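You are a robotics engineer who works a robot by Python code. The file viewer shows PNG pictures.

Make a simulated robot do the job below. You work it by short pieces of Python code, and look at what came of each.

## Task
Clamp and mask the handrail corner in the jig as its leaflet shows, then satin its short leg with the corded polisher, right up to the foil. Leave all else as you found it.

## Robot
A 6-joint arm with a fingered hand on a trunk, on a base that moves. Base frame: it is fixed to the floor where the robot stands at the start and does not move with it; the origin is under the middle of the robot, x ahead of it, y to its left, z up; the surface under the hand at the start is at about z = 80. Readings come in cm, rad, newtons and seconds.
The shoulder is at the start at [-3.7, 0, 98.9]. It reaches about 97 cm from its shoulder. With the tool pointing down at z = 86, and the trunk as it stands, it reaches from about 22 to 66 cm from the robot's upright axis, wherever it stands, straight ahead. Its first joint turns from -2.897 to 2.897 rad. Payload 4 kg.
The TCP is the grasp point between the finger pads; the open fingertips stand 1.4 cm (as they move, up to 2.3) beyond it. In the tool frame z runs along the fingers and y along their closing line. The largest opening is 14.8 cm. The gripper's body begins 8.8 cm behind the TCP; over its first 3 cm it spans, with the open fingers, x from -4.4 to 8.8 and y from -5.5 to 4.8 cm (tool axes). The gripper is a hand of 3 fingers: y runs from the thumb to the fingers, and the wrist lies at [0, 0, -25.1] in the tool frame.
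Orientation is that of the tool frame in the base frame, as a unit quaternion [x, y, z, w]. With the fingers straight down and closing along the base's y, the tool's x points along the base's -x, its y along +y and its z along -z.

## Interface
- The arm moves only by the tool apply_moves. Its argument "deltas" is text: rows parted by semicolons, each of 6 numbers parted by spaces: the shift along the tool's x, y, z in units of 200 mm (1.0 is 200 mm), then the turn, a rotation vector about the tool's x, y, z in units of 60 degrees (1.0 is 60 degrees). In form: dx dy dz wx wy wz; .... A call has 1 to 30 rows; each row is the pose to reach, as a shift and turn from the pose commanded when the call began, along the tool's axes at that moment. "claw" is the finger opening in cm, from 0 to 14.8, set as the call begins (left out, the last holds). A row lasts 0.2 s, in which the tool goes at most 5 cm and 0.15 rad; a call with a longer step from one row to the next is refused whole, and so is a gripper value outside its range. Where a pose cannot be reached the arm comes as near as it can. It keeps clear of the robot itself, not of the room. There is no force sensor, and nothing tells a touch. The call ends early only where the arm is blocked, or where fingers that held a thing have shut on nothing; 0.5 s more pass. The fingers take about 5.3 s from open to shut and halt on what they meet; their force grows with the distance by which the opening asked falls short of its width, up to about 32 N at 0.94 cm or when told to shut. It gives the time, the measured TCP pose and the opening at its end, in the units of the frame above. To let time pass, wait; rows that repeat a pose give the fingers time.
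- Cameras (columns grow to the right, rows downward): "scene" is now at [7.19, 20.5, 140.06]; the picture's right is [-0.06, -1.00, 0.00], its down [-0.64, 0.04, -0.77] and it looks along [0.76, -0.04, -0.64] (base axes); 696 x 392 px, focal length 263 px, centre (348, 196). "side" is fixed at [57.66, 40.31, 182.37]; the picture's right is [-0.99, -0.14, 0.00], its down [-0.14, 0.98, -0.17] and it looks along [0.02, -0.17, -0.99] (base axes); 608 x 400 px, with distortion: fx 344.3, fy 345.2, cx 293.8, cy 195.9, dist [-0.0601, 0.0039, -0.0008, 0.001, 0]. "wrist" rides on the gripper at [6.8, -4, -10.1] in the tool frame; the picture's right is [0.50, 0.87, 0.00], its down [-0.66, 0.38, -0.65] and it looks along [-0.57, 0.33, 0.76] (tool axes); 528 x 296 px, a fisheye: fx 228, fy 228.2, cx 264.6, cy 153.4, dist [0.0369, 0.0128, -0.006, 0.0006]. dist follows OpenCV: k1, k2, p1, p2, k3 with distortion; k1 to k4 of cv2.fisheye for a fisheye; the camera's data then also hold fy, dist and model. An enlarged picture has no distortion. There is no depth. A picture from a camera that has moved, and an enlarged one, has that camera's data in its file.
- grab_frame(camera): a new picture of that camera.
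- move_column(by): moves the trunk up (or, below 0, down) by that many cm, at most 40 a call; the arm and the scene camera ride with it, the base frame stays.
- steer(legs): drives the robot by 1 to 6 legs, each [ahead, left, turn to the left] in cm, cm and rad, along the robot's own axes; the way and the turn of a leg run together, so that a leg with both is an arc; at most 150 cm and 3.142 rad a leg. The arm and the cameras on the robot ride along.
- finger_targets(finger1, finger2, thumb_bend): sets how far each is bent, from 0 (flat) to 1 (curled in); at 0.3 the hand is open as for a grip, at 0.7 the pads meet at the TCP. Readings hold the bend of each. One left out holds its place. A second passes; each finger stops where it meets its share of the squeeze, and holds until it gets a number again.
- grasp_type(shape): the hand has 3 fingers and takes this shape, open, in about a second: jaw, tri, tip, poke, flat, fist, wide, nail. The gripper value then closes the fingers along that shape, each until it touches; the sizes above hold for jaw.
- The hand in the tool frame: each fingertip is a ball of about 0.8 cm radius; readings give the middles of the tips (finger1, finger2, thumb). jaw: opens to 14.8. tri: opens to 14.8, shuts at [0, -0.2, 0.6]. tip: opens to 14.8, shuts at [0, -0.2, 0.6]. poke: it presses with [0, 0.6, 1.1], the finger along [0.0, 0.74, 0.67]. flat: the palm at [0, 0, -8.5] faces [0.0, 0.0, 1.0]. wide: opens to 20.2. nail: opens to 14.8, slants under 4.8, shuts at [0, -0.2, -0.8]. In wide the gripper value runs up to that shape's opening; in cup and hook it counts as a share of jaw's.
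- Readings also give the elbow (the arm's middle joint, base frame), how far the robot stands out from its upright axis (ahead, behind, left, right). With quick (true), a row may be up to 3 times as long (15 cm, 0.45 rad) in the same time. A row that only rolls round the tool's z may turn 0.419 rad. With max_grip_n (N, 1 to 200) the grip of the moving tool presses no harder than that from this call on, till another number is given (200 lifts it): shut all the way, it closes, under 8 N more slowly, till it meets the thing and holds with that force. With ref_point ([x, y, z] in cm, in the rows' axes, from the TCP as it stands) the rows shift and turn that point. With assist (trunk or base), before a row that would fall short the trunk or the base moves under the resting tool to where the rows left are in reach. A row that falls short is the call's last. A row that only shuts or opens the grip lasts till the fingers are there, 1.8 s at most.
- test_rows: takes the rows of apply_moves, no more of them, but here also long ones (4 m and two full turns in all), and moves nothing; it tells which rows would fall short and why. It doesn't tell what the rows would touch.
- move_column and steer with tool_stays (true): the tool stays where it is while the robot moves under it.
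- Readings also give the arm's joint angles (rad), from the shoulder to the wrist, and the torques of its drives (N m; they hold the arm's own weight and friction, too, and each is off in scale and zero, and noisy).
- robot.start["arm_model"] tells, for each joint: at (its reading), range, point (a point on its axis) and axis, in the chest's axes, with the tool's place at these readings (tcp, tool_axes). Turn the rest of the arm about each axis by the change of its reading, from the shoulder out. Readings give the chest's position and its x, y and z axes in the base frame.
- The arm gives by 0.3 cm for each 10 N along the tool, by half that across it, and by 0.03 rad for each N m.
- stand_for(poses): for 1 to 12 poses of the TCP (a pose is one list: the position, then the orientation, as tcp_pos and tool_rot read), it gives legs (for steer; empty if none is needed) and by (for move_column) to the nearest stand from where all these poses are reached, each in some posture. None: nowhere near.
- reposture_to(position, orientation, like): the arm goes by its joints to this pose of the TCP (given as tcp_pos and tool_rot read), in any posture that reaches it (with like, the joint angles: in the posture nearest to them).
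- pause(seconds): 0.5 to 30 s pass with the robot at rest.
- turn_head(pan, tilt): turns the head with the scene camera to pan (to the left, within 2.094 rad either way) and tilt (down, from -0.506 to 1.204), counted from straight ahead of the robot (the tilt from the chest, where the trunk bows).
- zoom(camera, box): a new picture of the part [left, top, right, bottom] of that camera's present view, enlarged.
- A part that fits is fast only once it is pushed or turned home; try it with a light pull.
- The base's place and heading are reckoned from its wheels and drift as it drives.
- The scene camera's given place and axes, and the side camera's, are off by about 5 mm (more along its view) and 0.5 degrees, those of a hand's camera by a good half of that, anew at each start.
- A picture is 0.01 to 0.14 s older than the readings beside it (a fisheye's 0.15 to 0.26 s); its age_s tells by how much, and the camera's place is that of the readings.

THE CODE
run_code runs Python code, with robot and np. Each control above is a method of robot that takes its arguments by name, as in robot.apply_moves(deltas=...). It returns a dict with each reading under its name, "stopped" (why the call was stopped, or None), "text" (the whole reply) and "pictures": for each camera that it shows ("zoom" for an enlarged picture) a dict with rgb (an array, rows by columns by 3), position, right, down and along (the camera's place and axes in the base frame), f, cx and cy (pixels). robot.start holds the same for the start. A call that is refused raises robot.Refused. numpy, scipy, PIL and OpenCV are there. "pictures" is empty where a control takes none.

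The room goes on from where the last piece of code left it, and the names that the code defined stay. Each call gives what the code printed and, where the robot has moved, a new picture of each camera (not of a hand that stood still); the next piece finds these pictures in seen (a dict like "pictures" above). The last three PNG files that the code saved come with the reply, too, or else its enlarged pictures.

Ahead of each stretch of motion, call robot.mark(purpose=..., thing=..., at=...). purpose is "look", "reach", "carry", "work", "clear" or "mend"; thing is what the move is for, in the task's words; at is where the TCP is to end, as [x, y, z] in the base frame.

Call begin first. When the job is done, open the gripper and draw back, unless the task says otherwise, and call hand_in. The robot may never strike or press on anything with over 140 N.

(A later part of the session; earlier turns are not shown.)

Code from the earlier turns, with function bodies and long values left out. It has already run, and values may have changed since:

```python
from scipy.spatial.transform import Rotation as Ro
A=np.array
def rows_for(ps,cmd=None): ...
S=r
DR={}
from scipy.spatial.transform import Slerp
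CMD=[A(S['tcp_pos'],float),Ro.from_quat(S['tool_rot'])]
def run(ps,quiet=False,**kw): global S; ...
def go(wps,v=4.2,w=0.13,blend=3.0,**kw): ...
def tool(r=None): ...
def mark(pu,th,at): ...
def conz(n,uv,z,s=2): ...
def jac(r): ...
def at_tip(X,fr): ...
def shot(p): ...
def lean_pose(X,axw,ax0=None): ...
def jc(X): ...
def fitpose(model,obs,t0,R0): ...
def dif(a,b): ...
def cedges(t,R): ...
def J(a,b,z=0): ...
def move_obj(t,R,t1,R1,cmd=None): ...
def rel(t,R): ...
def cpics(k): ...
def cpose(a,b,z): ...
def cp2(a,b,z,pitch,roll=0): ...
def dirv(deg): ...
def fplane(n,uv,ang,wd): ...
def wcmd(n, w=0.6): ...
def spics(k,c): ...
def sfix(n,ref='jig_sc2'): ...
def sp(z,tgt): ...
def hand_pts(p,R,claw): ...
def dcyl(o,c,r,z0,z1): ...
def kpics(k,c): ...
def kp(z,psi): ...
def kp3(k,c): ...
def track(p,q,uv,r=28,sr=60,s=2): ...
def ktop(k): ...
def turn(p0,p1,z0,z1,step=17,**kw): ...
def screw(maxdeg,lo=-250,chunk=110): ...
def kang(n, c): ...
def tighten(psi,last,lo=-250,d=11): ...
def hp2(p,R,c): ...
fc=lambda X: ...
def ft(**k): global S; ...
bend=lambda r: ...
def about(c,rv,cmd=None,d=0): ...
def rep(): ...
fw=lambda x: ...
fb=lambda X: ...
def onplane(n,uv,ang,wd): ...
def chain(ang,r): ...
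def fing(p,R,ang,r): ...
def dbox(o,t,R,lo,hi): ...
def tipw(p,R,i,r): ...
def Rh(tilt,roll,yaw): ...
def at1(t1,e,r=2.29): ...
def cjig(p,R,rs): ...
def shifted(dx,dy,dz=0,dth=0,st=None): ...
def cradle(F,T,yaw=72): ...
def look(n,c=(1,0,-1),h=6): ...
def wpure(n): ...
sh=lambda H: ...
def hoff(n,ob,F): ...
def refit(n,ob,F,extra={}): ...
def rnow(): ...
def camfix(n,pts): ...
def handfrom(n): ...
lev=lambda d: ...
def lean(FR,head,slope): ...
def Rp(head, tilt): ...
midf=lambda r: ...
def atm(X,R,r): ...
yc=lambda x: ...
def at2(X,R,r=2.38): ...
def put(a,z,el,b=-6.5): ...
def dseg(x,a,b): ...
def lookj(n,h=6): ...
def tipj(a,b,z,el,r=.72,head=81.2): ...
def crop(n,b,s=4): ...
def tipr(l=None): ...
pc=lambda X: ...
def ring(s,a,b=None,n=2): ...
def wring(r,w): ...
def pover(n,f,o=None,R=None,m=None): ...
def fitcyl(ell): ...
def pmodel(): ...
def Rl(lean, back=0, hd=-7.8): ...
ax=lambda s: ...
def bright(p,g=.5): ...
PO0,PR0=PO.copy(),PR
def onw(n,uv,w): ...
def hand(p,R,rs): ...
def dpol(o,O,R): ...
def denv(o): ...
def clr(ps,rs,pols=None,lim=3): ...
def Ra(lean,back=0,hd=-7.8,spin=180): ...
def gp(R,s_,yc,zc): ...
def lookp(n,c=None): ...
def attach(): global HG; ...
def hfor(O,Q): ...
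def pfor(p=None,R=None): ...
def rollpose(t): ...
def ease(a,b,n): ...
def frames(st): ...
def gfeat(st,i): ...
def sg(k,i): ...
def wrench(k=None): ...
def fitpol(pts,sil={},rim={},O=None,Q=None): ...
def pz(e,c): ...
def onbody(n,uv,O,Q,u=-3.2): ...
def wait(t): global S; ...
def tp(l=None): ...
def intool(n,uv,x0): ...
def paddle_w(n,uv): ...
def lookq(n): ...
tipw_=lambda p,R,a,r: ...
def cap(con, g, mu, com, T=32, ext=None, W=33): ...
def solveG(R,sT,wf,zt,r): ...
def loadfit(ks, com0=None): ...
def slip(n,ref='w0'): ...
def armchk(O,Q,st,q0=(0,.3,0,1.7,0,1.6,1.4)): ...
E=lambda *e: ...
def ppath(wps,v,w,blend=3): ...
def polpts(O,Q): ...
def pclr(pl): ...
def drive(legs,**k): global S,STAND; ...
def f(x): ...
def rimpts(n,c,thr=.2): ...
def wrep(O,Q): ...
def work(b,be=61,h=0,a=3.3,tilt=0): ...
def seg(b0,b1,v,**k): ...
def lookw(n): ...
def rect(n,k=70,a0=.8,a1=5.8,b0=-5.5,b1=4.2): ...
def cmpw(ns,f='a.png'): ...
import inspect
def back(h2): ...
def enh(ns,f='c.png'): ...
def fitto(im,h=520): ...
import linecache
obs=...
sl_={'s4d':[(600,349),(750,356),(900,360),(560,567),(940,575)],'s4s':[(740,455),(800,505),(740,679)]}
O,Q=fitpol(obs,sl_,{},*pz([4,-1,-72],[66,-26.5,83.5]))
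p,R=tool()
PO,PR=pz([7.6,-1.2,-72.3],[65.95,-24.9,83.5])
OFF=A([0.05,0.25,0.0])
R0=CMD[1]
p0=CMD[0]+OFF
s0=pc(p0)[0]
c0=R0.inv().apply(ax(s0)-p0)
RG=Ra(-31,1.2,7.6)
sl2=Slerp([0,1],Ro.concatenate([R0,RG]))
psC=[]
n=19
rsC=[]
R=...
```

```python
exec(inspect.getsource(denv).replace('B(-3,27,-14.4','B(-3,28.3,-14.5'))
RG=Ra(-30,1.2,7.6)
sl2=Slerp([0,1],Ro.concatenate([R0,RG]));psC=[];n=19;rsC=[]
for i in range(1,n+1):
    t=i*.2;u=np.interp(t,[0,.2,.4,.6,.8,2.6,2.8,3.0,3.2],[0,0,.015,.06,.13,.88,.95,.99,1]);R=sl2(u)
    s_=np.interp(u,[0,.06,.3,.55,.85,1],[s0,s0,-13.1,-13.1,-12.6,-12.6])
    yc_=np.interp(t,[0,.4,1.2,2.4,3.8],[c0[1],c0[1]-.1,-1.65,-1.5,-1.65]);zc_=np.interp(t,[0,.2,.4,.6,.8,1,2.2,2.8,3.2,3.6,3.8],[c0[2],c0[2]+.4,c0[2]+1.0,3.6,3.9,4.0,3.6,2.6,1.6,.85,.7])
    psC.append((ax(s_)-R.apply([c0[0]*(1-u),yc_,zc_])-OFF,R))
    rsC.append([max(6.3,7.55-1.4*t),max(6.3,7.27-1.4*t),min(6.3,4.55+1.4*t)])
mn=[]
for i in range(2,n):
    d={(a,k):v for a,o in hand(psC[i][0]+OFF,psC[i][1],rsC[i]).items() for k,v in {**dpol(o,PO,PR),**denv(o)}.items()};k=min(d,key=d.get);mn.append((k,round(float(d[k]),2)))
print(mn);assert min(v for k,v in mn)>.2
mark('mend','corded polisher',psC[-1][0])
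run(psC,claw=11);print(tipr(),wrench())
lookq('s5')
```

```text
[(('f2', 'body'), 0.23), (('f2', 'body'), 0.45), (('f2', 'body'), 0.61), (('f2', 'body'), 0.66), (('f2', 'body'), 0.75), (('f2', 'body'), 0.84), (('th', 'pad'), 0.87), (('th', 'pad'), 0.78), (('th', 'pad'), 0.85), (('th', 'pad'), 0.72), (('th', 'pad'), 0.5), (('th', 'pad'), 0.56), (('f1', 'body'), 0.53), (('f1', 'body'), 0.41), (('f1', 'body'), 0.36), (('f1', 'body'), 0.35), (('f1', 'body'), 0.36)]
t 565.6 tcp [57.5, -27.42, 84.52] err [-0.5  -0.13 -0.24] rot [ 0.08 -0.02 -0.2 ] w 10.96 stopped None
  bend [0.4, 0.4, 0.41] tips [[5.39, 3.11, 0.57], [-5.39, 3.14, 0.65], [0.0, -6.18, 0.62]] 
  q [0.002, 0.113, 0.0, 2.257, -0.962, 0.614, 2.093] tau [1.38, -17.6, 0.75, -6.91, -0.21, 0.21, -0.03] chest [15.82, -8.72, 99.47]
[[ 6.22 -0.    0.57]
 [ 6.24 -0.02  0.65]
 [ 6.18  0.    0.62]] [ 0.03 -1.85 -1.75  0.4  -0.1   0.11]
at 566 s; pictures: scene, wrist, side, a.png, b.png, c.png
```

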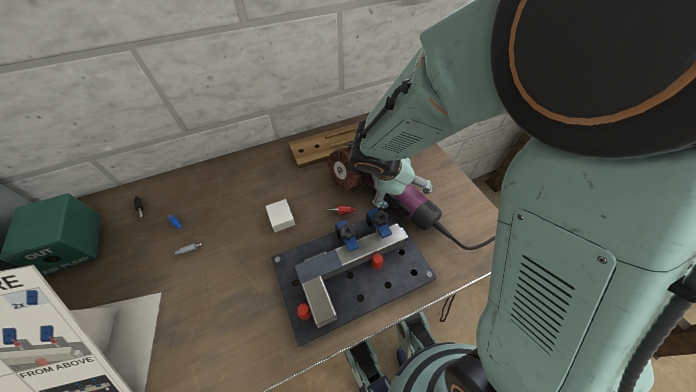

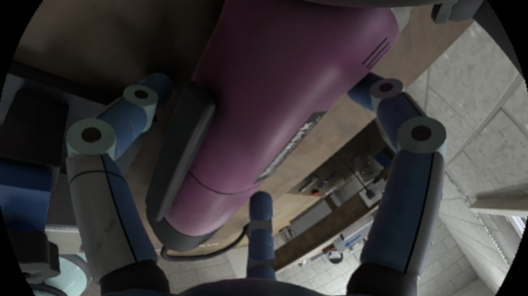

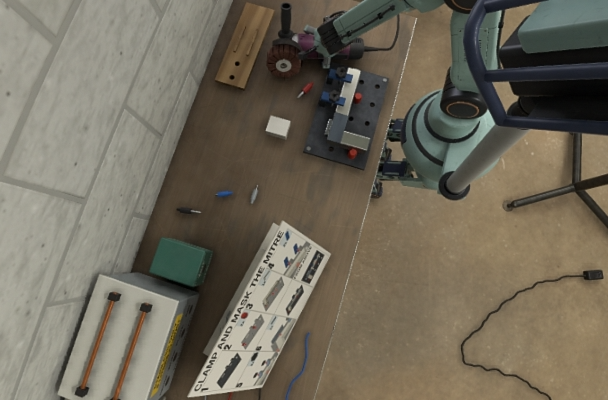

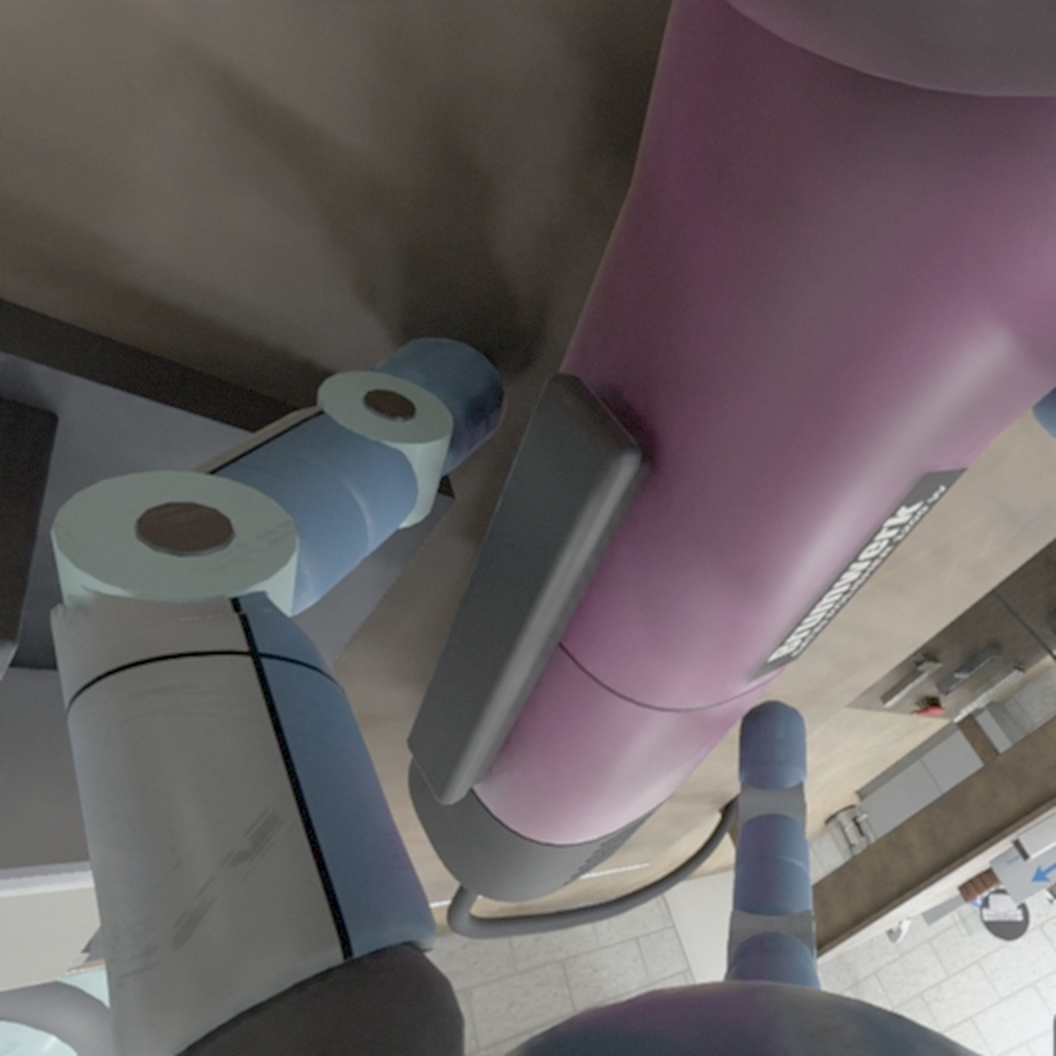

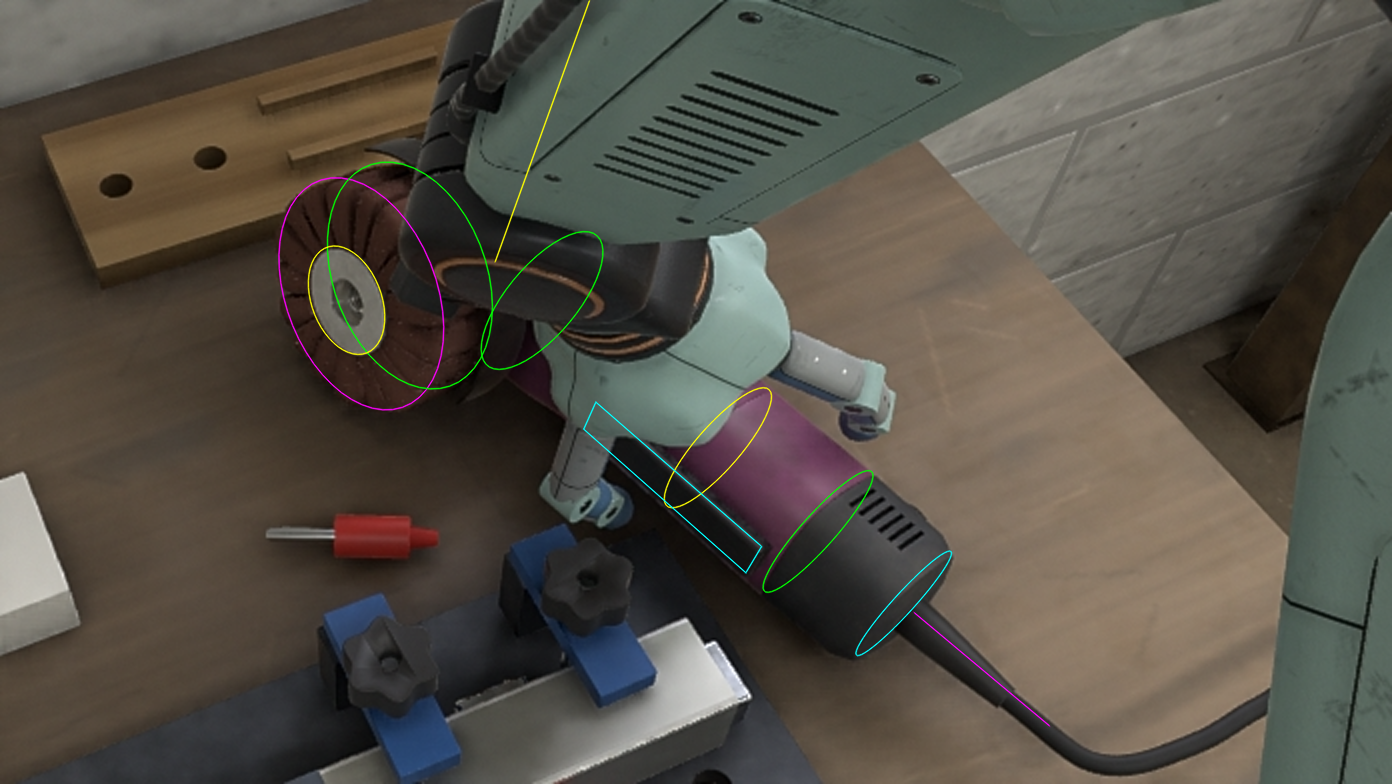

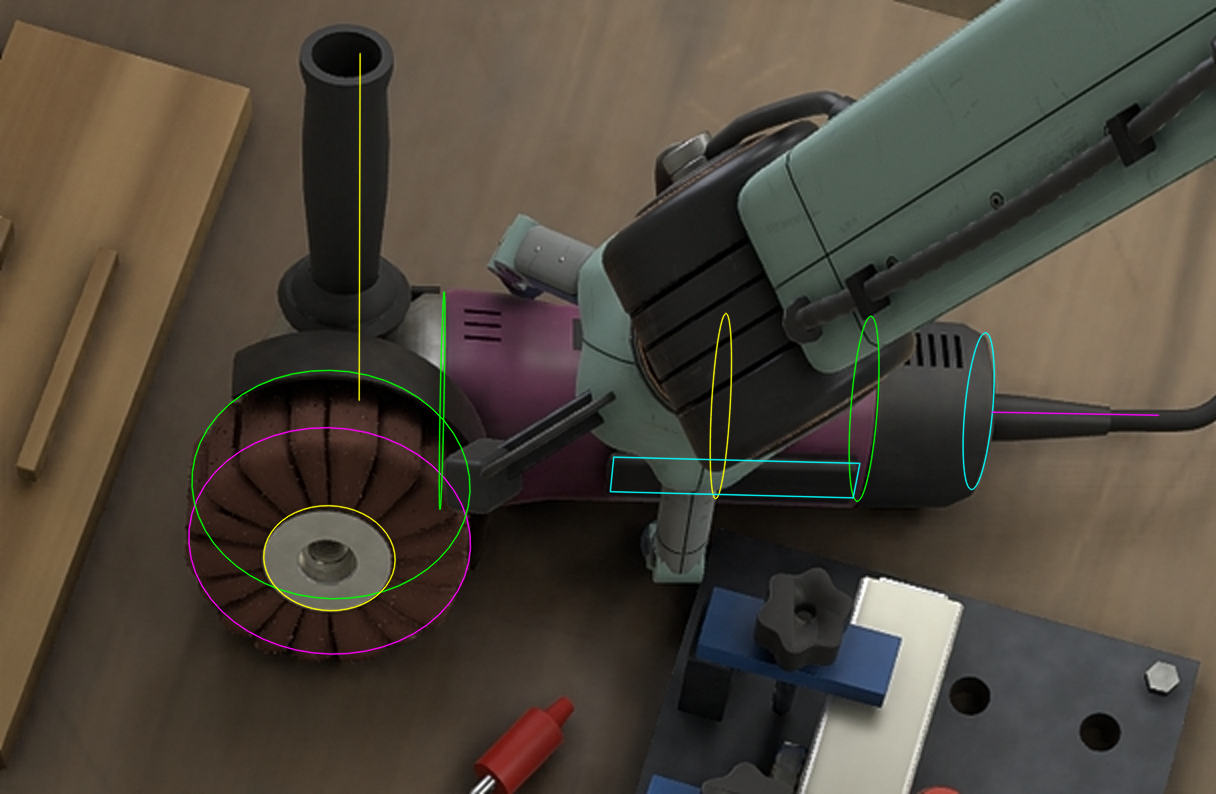

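```python
O,Q=fitpol({'s5':{'FL':(556,380),'FR':(625,452),'RL':(409,745),'RR':(445,798)}},{'s5':[(600,282),(572,360),(950,475),(800,655),(700,768)]})
pover('s5','a.png',O,Q)
pq=CMD[0]+DR[3];R=CMD[1]
print([R.inv().apply(O+Q.apply([s_,0,0])-pq).round(2) for s_ in(-8,-12.6,-17)],'paddle low edge',R.inv().apply(O+Q.apply([-12.6,.8,3.88])-pq).round(2))
for dy in(0,-.5):
  for r in(5.8,5.5,5.2,4.9): print(dy,r,end=' ');clr([(pq+R.apply([0,dy,0]),R)],[6.22,6.22,r],[(O,Q)],lim=1.3)
```

```text
fit [ 70.42 -24.59  83.24] [  6.4  -0.3 -73.4] sd 0.04 max 0.1
[array([ 4.64, -1.49,  1.04]), array([ 0.05, -1.59,  0.92]), array([-4.35, -1.68,  0.8 ])] paddle low edge [ 0.17 -4.84 -1.35]
0 5.8 f1-body 0.24@0; f2-body 0.69@0; th-body 0.10@0; th-pad 0.18@0; th-table 0.62@0; th-jig 1.05@0;
0 5.5 f1-body 0.24@0; f2-body 0.69@0; th-body -0.20@0; th-pad -0.04@0; th-table 0.77@0; th-jig 1.07@0;
0 5.2 f1-body 0.24@0; f2-body 0.69@0; th-body -0.50@0; th-pad -0.25@0; th-table 0.92@0; th-jig 1.10@0;
0 4.9 f1-body 0.24@0; f2-body 0.69@0; th-body -0.80@0; th-pad -0.46@0; th-table 1.07@0; th-jig 1.13@0;
-0.5 5.8 f1-body -0.26@0; f2-body 0.19@0; th-body 0.60@0; th-pad 0.68@0; th-table 0.37@0; th-jig 0.72@0;
-0.5 5.5 f1-body -0.26@0; f2-body 0.19@0; th-body 0.30@0; th-pad 0.46@0; th-table 0.52@0; th-jig 0.74@0;
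-0.5 5.2 f1-body -0.26@0; f2-body 0.19@0; th-body 0.00@0; th-pad 0.25@0; th-table 0.67@0; th-jig 0.77@0;
-0.5 4.9 f1-body -0.26@0; f2-body 0.19@0; th-body -0.30@0; th-pad 0.03@0; th-table 0.82@0; th-jig 0.79@0;
at 566 s; pictures: a.png
```

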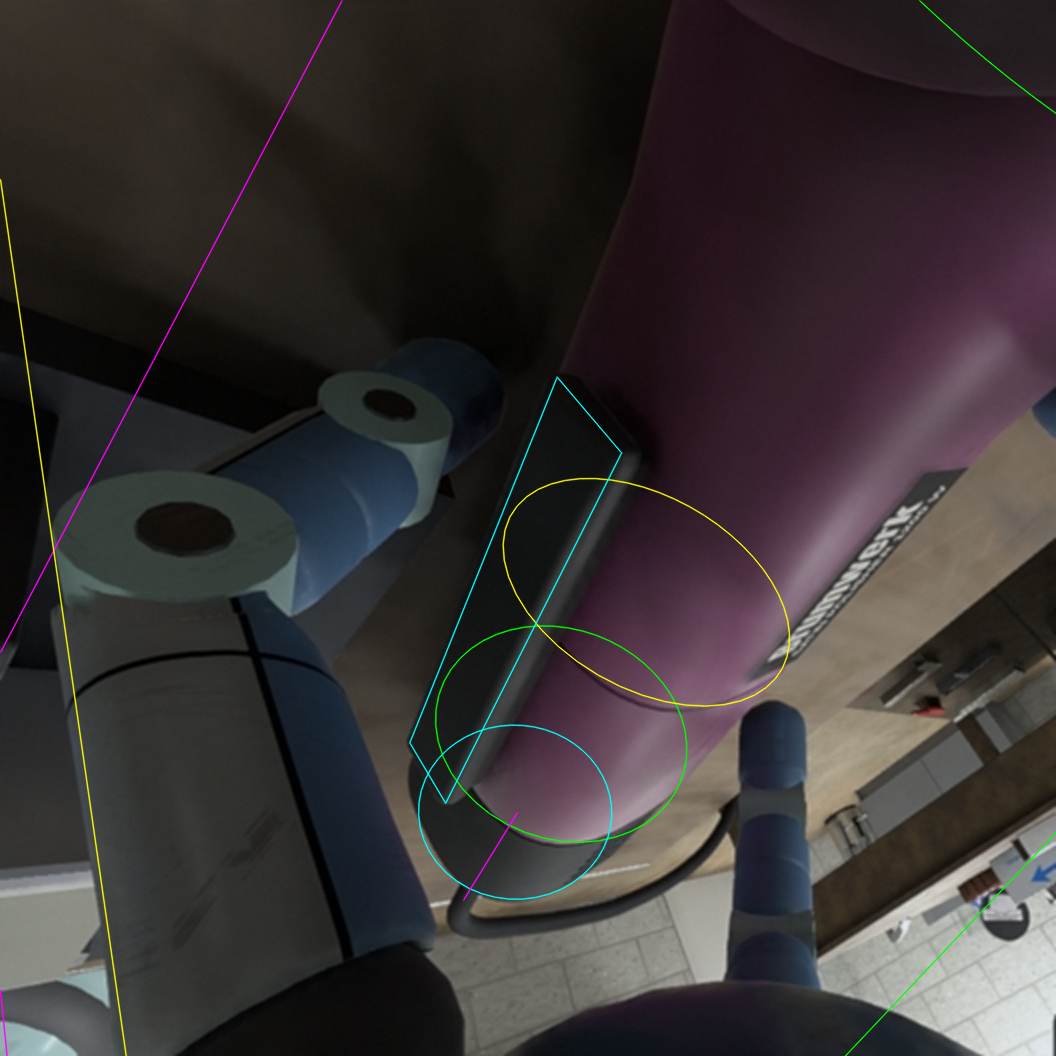

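```python
go([(CMD[0]+CMD[1].apply([0,-.3,.2]),CMD[1])],v=1)
ft(finger1=bend(4.6),finger2=bend(4.3),thumb_bend=bend(3.7));print(tipr(),wrench())
OFF=DR[3]+0;PO,PR=pz([7.2,-1.2,-72.6],[65.95,-24.95,83.5]);attach()
def rollback(t):
    return pz([7.2-9.5*t,-1.2+3.4*t,-72.6+77.2*t],A([65.95+.6*t,-24.95-6.7*t,83.5+np.interp(t,[0,.12,.5,.8,.93,1],[0,.3,.6,.45,.2,0])]))
pl=[rollback(t) for t in ease(0,.85,15)]
clr([(hfor(*x)[0]+OFF,hfor(*x)[1]) for x in pl],[t[0] for t in tipr()],pl,lim=1.5)
assert 4.3<tipr()[2,0]<6 and min(tipr()[:2,0])>4.7
mark('carry','corded polisher',hfor(*rollback(1))[0])
run([hfor(*x) for x in pl]);print(tipr(),wrench())
p,R=tool();print('tips',(R.apply(A(S['fingertips']))+p).round(2))
PO,PR=pfor();lookq('s6')
```

```text
t 566.5 tcp [57.41, -27.28, 84.41] err [-0.57 -0.15 -0.03] rot [ 0.56 -0.09 -0.16] w 11.04 stopped None
  bend [0.4, 0.4, 0.4] tips [[5.47, 3.2, 0.67], [-5.39, 3.14, 0.65], [0.01, -6.14, 0.58]] 
  q [0.005, 0.112, 0.0, 2.257, -0.946, 0.607, 2.079] tau [1.57, -13.44, 0.61, -4.92, 0.03, -0.05, -0.05] chest [15.79, -8.71, 99.47]
t 567.6 tcp [57.51, -27.38, 84.26] err [-0.47 -0.25 -0.18] rot [-0.02 -0.17 -0.28] w 7.63 stopped None
  bend [0.45, 0.49, 0.48] tips [[4.47, 2.79, 0.61], [-3.87, 2.66, 0.55], [-0.04, -5.1, 0.68]] 
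  q [0.002, 0.12, 0.0, 2.262, -0.976, 0.609, 2.114] tau [0.35, -18.31, 0.59, -8.15, -0.77, 0.23, -0.07] chest [15.82, -8.72, 99.47]
[[ 5.27  0.18  0.61]
 [ 4.68 -0.37  0.55]
 [ 5.1  -0.04  0.68]] [ 2.13 -0.29 -0.6  -0.5  -0.09  0.07]
f1-body -0.46@0; f2-body -0.48@0; th-body -0.26@0; th-pad 0.12@0; th-table 0.81@0; th-jig 1.13@0; cam-wheel 1.49@0; f1-table 1.03@14; f2-table 1.32@14;
Traceback (most recent call last):
  File "code229", line 8, in <module>
    assert 4.3<tipr()[2,0]<6 and min(tipr()[:2,0])>4.7
           ^^^^^^^^^^^^^^^^^^^^^^^^^^^^^^^^^^^^^^^^^^^
AssertionError
at 568 s; pictures: scene, wrist, side
```

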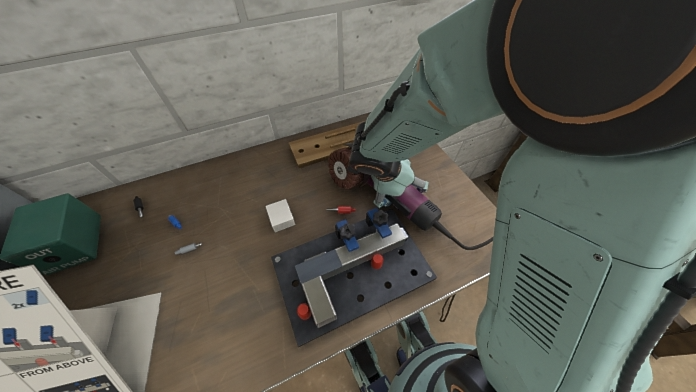

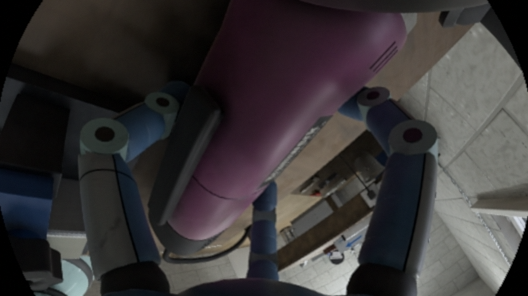

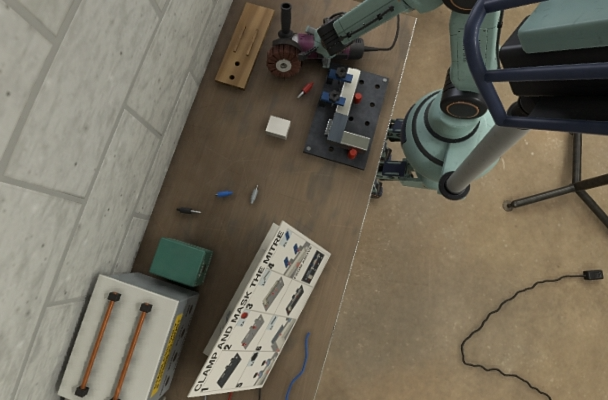

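```python
mark('carry','corded polisher',hfor(*rollback(1))[0])
run([hfor(*x) for x in pl]);print(tipr(),wrench())
p,R=tool();print('tips',(R.apply(A(S['fingertips']))+p).round(2))
PO,PR=pfor();print(PO,PR.as_euler('ZYX',degrees=True));lookq('s6')
```

```text
t 571.0 tcp [57.84, -32.53, 83.57] err [-0.49 -0.29 -0.27] rot [-0.01 -0.95  0.28] w 7.49 stopped None
  bend [0.45, 0.49, 0.47] tips [[4.71, 2.59, 0.68], [-3.68, 2.73, 0.58], [0.03, -5.12, 0.62]] 
  q [0.632, 0.531, 0.0, 1.642, 0.55, 1.337, 0.483] tau [4.04, -29.2, 0.51, -9.49, 0.28, 1.0, 0.26] chest [15.83, -8.71, 99.47]
[[ 5.37 -0.11  0.68]
 [ 4.55 -0.52  0.58]
 [ 5.12  0.03  0.62]] [ 0.06 -3.52  4.76  0.22  0.32 -0.13]
tips [[ 62.55 -34.24  81.52]
 [ 54.16 -34.41  81.5 ]
 [ 57.87 -28.01  86.05]]
[ 70.96 -30.71  83.72] [-0.87  1.69 -6.98]
at 571 s; pictures: scene, wrist, side, a.png, b.png, c.png
```

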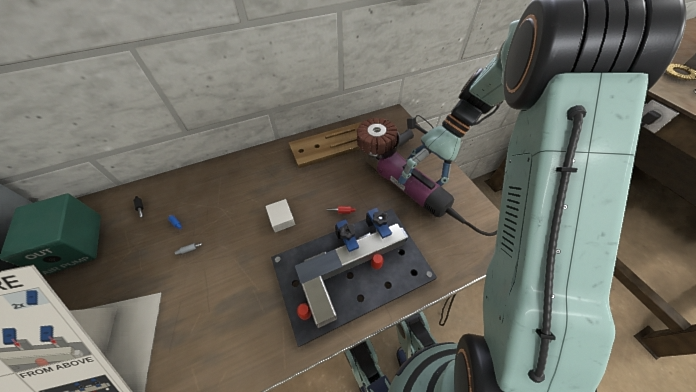

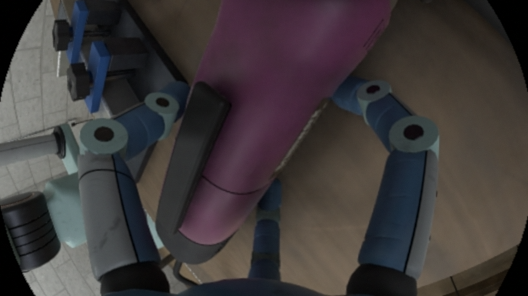

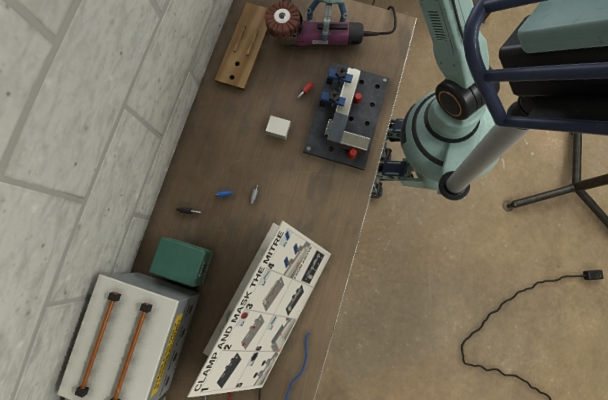

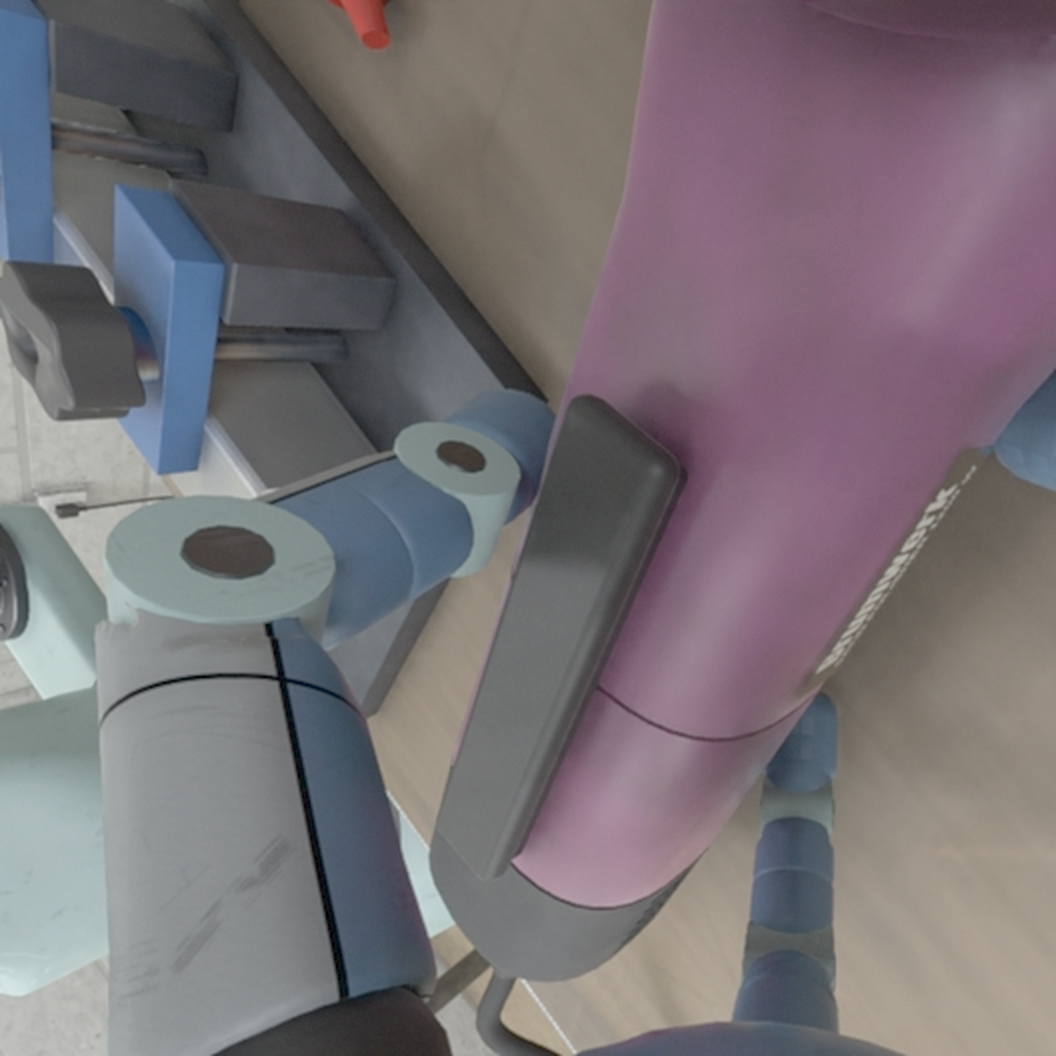

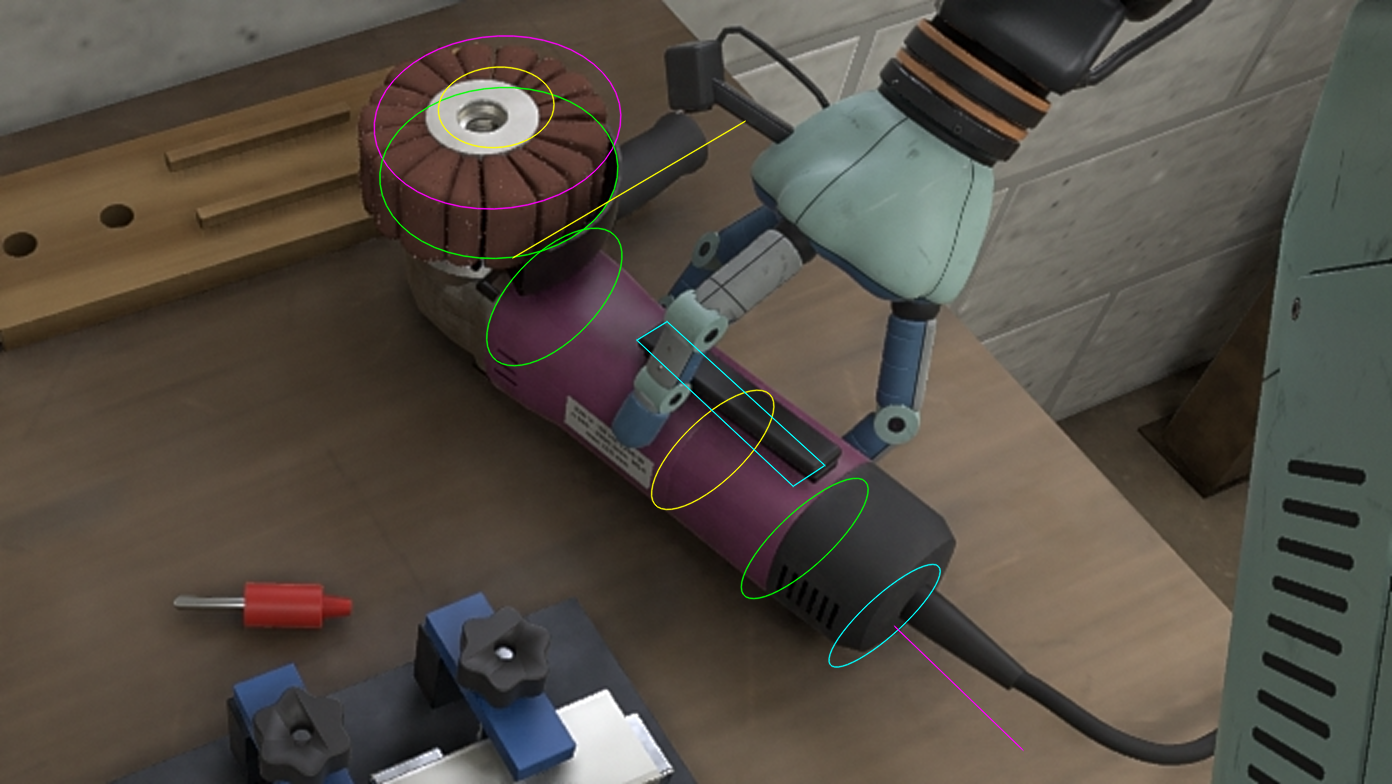

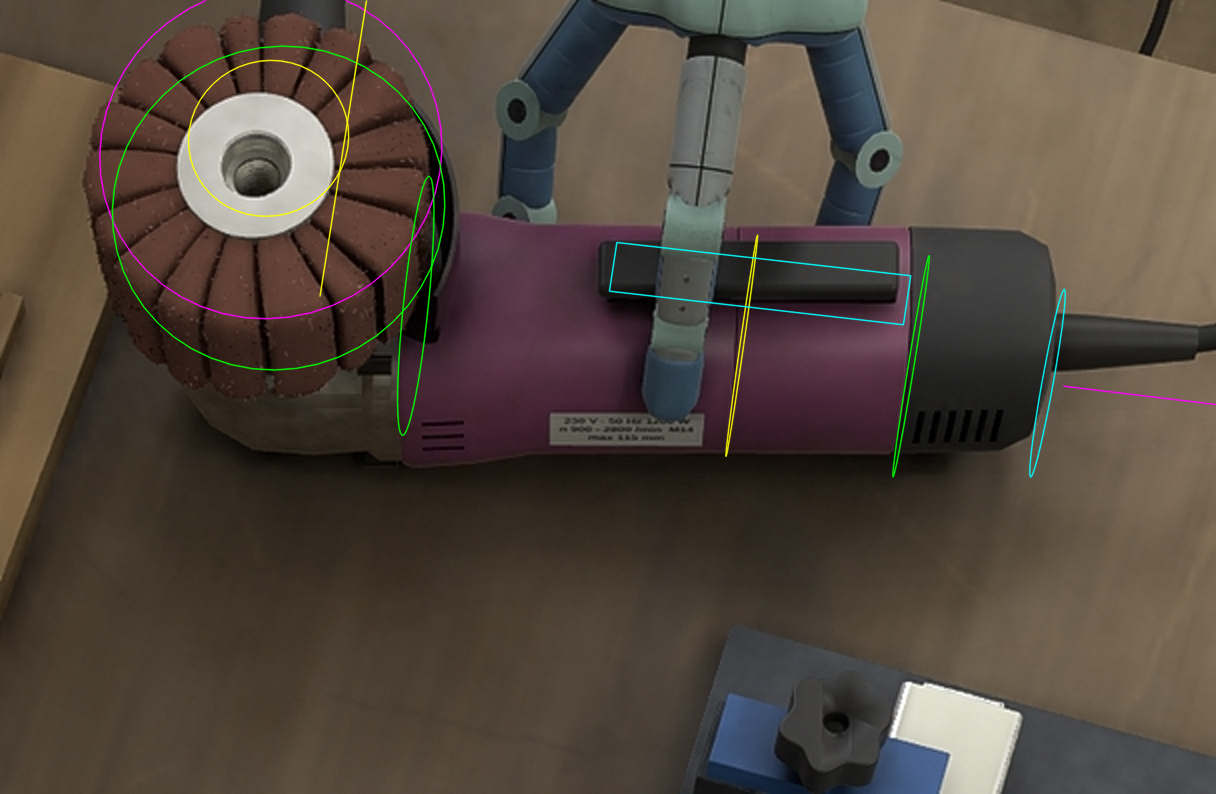

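```python
obs={'s6d':{'hub':(256,165),'FR':(603,244),'FL':(601,292),'RR':(896,245),'RL':(893,295)},'s6s':{'hub':(482,116),'RR':(838,448),'RL':(810,470),'FL':(637,343)},'s6':{'FL':(580,398),'FR':(668,465),'RL':(436,830),'RR':(488,872)}}
sl_={'s6d':[(600,226),(780,227),(960,230),(600,453),(780,453),(980,450)],'s6s':[(760,381),(880,469),(620,469),(740,564)],'s6':[(600,300),(575,372),(950,490),(830,672),(750,782)]}
O,Q=fitpol(obs,sl_)
pover('s6s','a.png',O,Q);pover('s6d','b.png',PO0,PR0)
for s_ in(0,-4.5,-9,-15,-24): print(s_,(O+Q.apply([s_,0,0])).round(2),(O+Q.apply([s_,0,0])-PO0-PR0.apply([s_,0,0])).round(2))
print(np.degrees((Q*PR0.inv()).magnitude()))
pq=CMD[0]+DR[3];R=CMD[1];print([R.inv().apply(O+Q.apply([s_,0,0])-pq).round(2) for s_ in(-8,-12.6,-17)])
```

```text
fit [ 71.19 -29.25  83.33] [ 5.5  2.7 -1.6] sd 0.1 max 0.24
0 [ 71.19 -29.25  83.33] [0.1  3.94 0.01]
-4.5 [ 66.71 -29.68  83.54] [0.08 2.89 0.05]
-9 [ 62.24 -30.12  83.76] [0.06 1.85 0.09]
-15 [ 56.27 -30.7   84.04] [0.03 0.45 0.14]
-24 [ 47.33 -31.56  84.47] [-0.   -1.64  0.22]
15.088158205205415
[array([ 4.94, -1.48,  1.13]), array([ 0.36, -1.19,  0.73]), array([-4.01, -0.91,  0.35])]
at 571 s; pictures: a.png, b.png
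```

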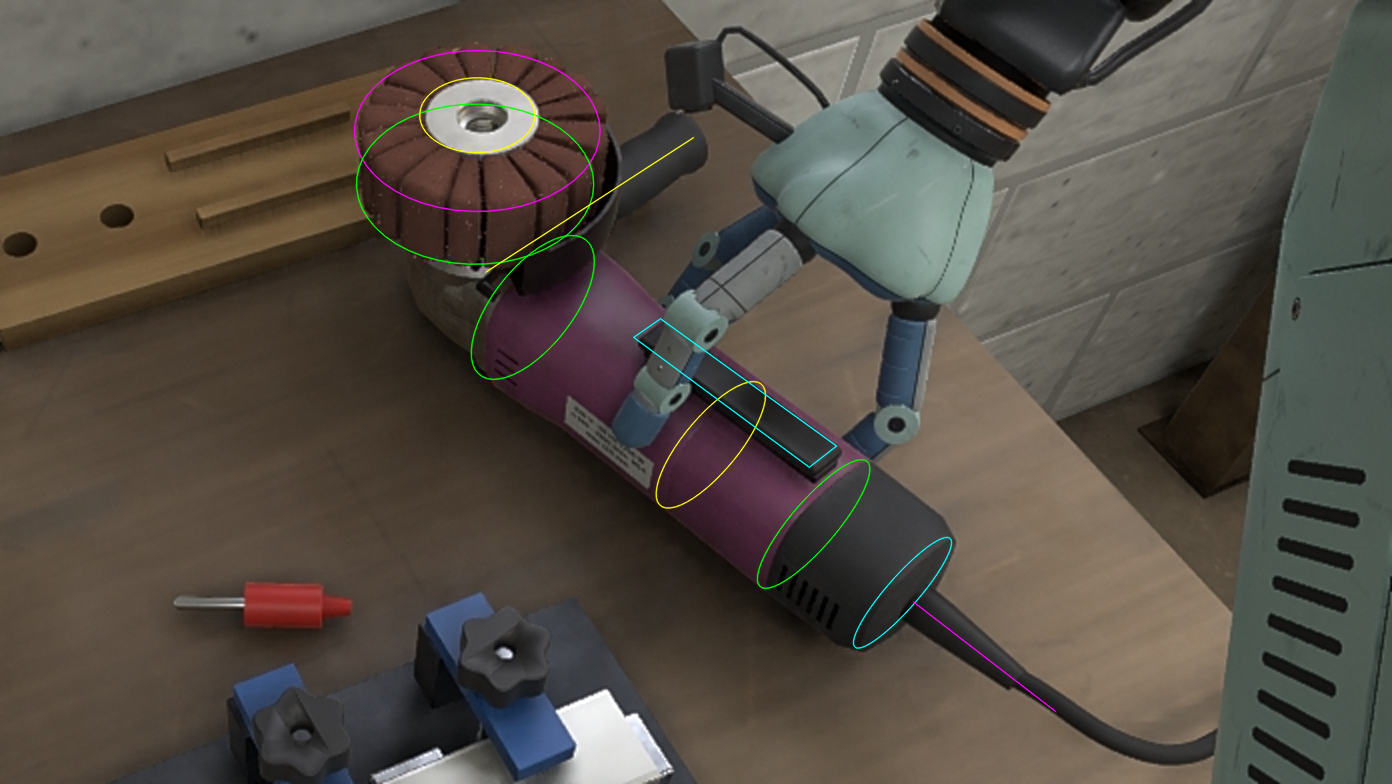

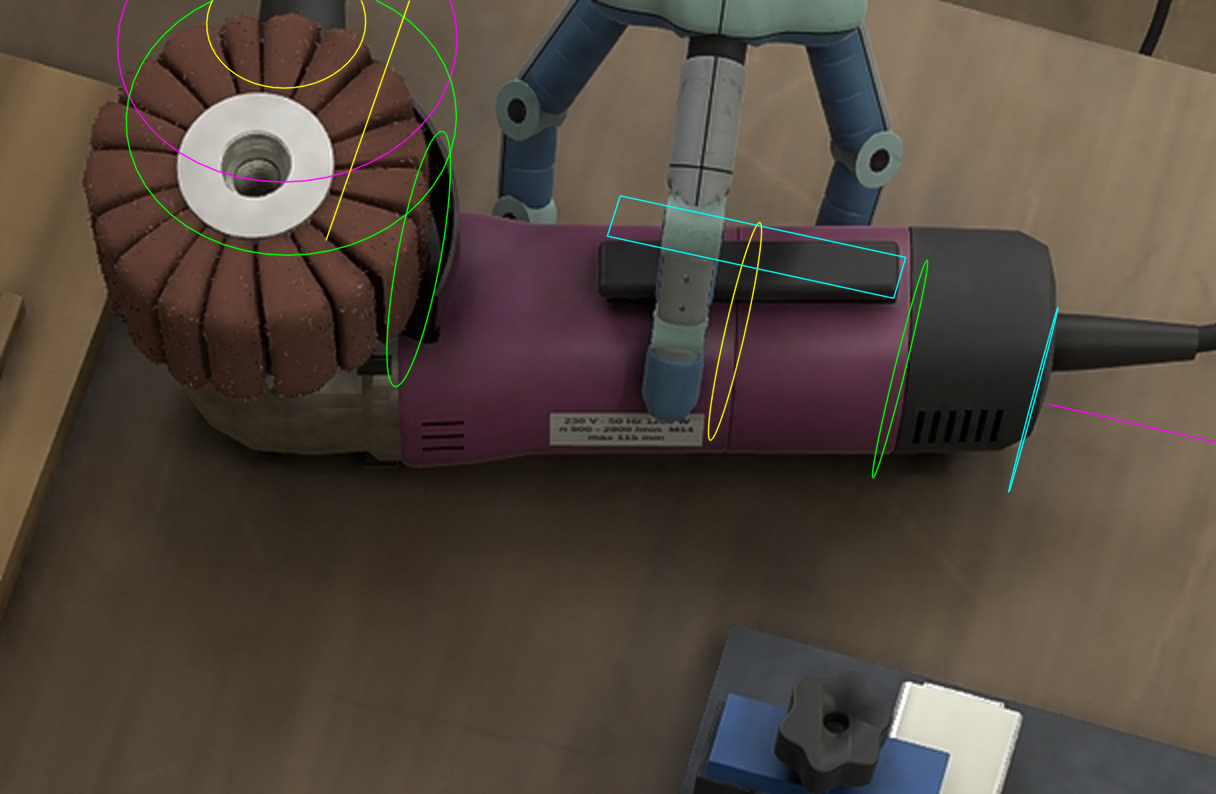

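```python
PO,PR=O,Q;attach()
T=pz([3.0,2.3,5.0],[66.7,-30.5,83.42])
pl=ppath([T],.4,.03);print(len(pl))
p,R=hfor(*T);print('tips',(R.apply(A(S['fingertips']))+p).round(2))
run([hfor(*x) for x in pl]);print(tipr(),wrench())
p,R=tool();print('tips',(R.apply(A(S['fingertips']))+p).round(2))
PO,PR=pz([4.5,2.3,4.8],[66.7,-30.2,83.5]);lookq('s7')
```

```text
7
tips [[ 62.8  -34.36  81.16]
 [ 54.41 -34.08  81.3 ]
 [ 58.53 -28.46  86.48]]
t 572.9 tcp [57.7, -32.94, 83.07] err [-0.52 -0.29 -0.42] rot [-0.35 -0.61  0.51] w 7.17 stopped None
  bend [0.48, 0.5, 0.47] tips [[4.35, 2.32, 0.65], [-3.49, 2.84, 0.6], [-0.01, -5.23, 0.73]] 
  q [0.67, 0.597, 0.0, 1.592, 0.604, 1.431, 0.478] tau [4.69, -26.88, 0.56, -7.5, -0.59, 0.51, 0.22] chest [15.85, -8.7, 99.47]
[[ 4.93 -0.17  0.65]
 [ 4.44 -0.71  0.6 ]
 [ 5.23 -0.01  0.73]] [-2.4  -3.8  -1.92  0.34  0.24 -0.11]
tips [[ 61.97 -34.42  81.  ]
 [ 54.12 -34.49  80.75]
 [ 57.91 -28.57  86.03]]
at 573 s; pictures: scene, wrist, side, a.png, b.png, c.png
```

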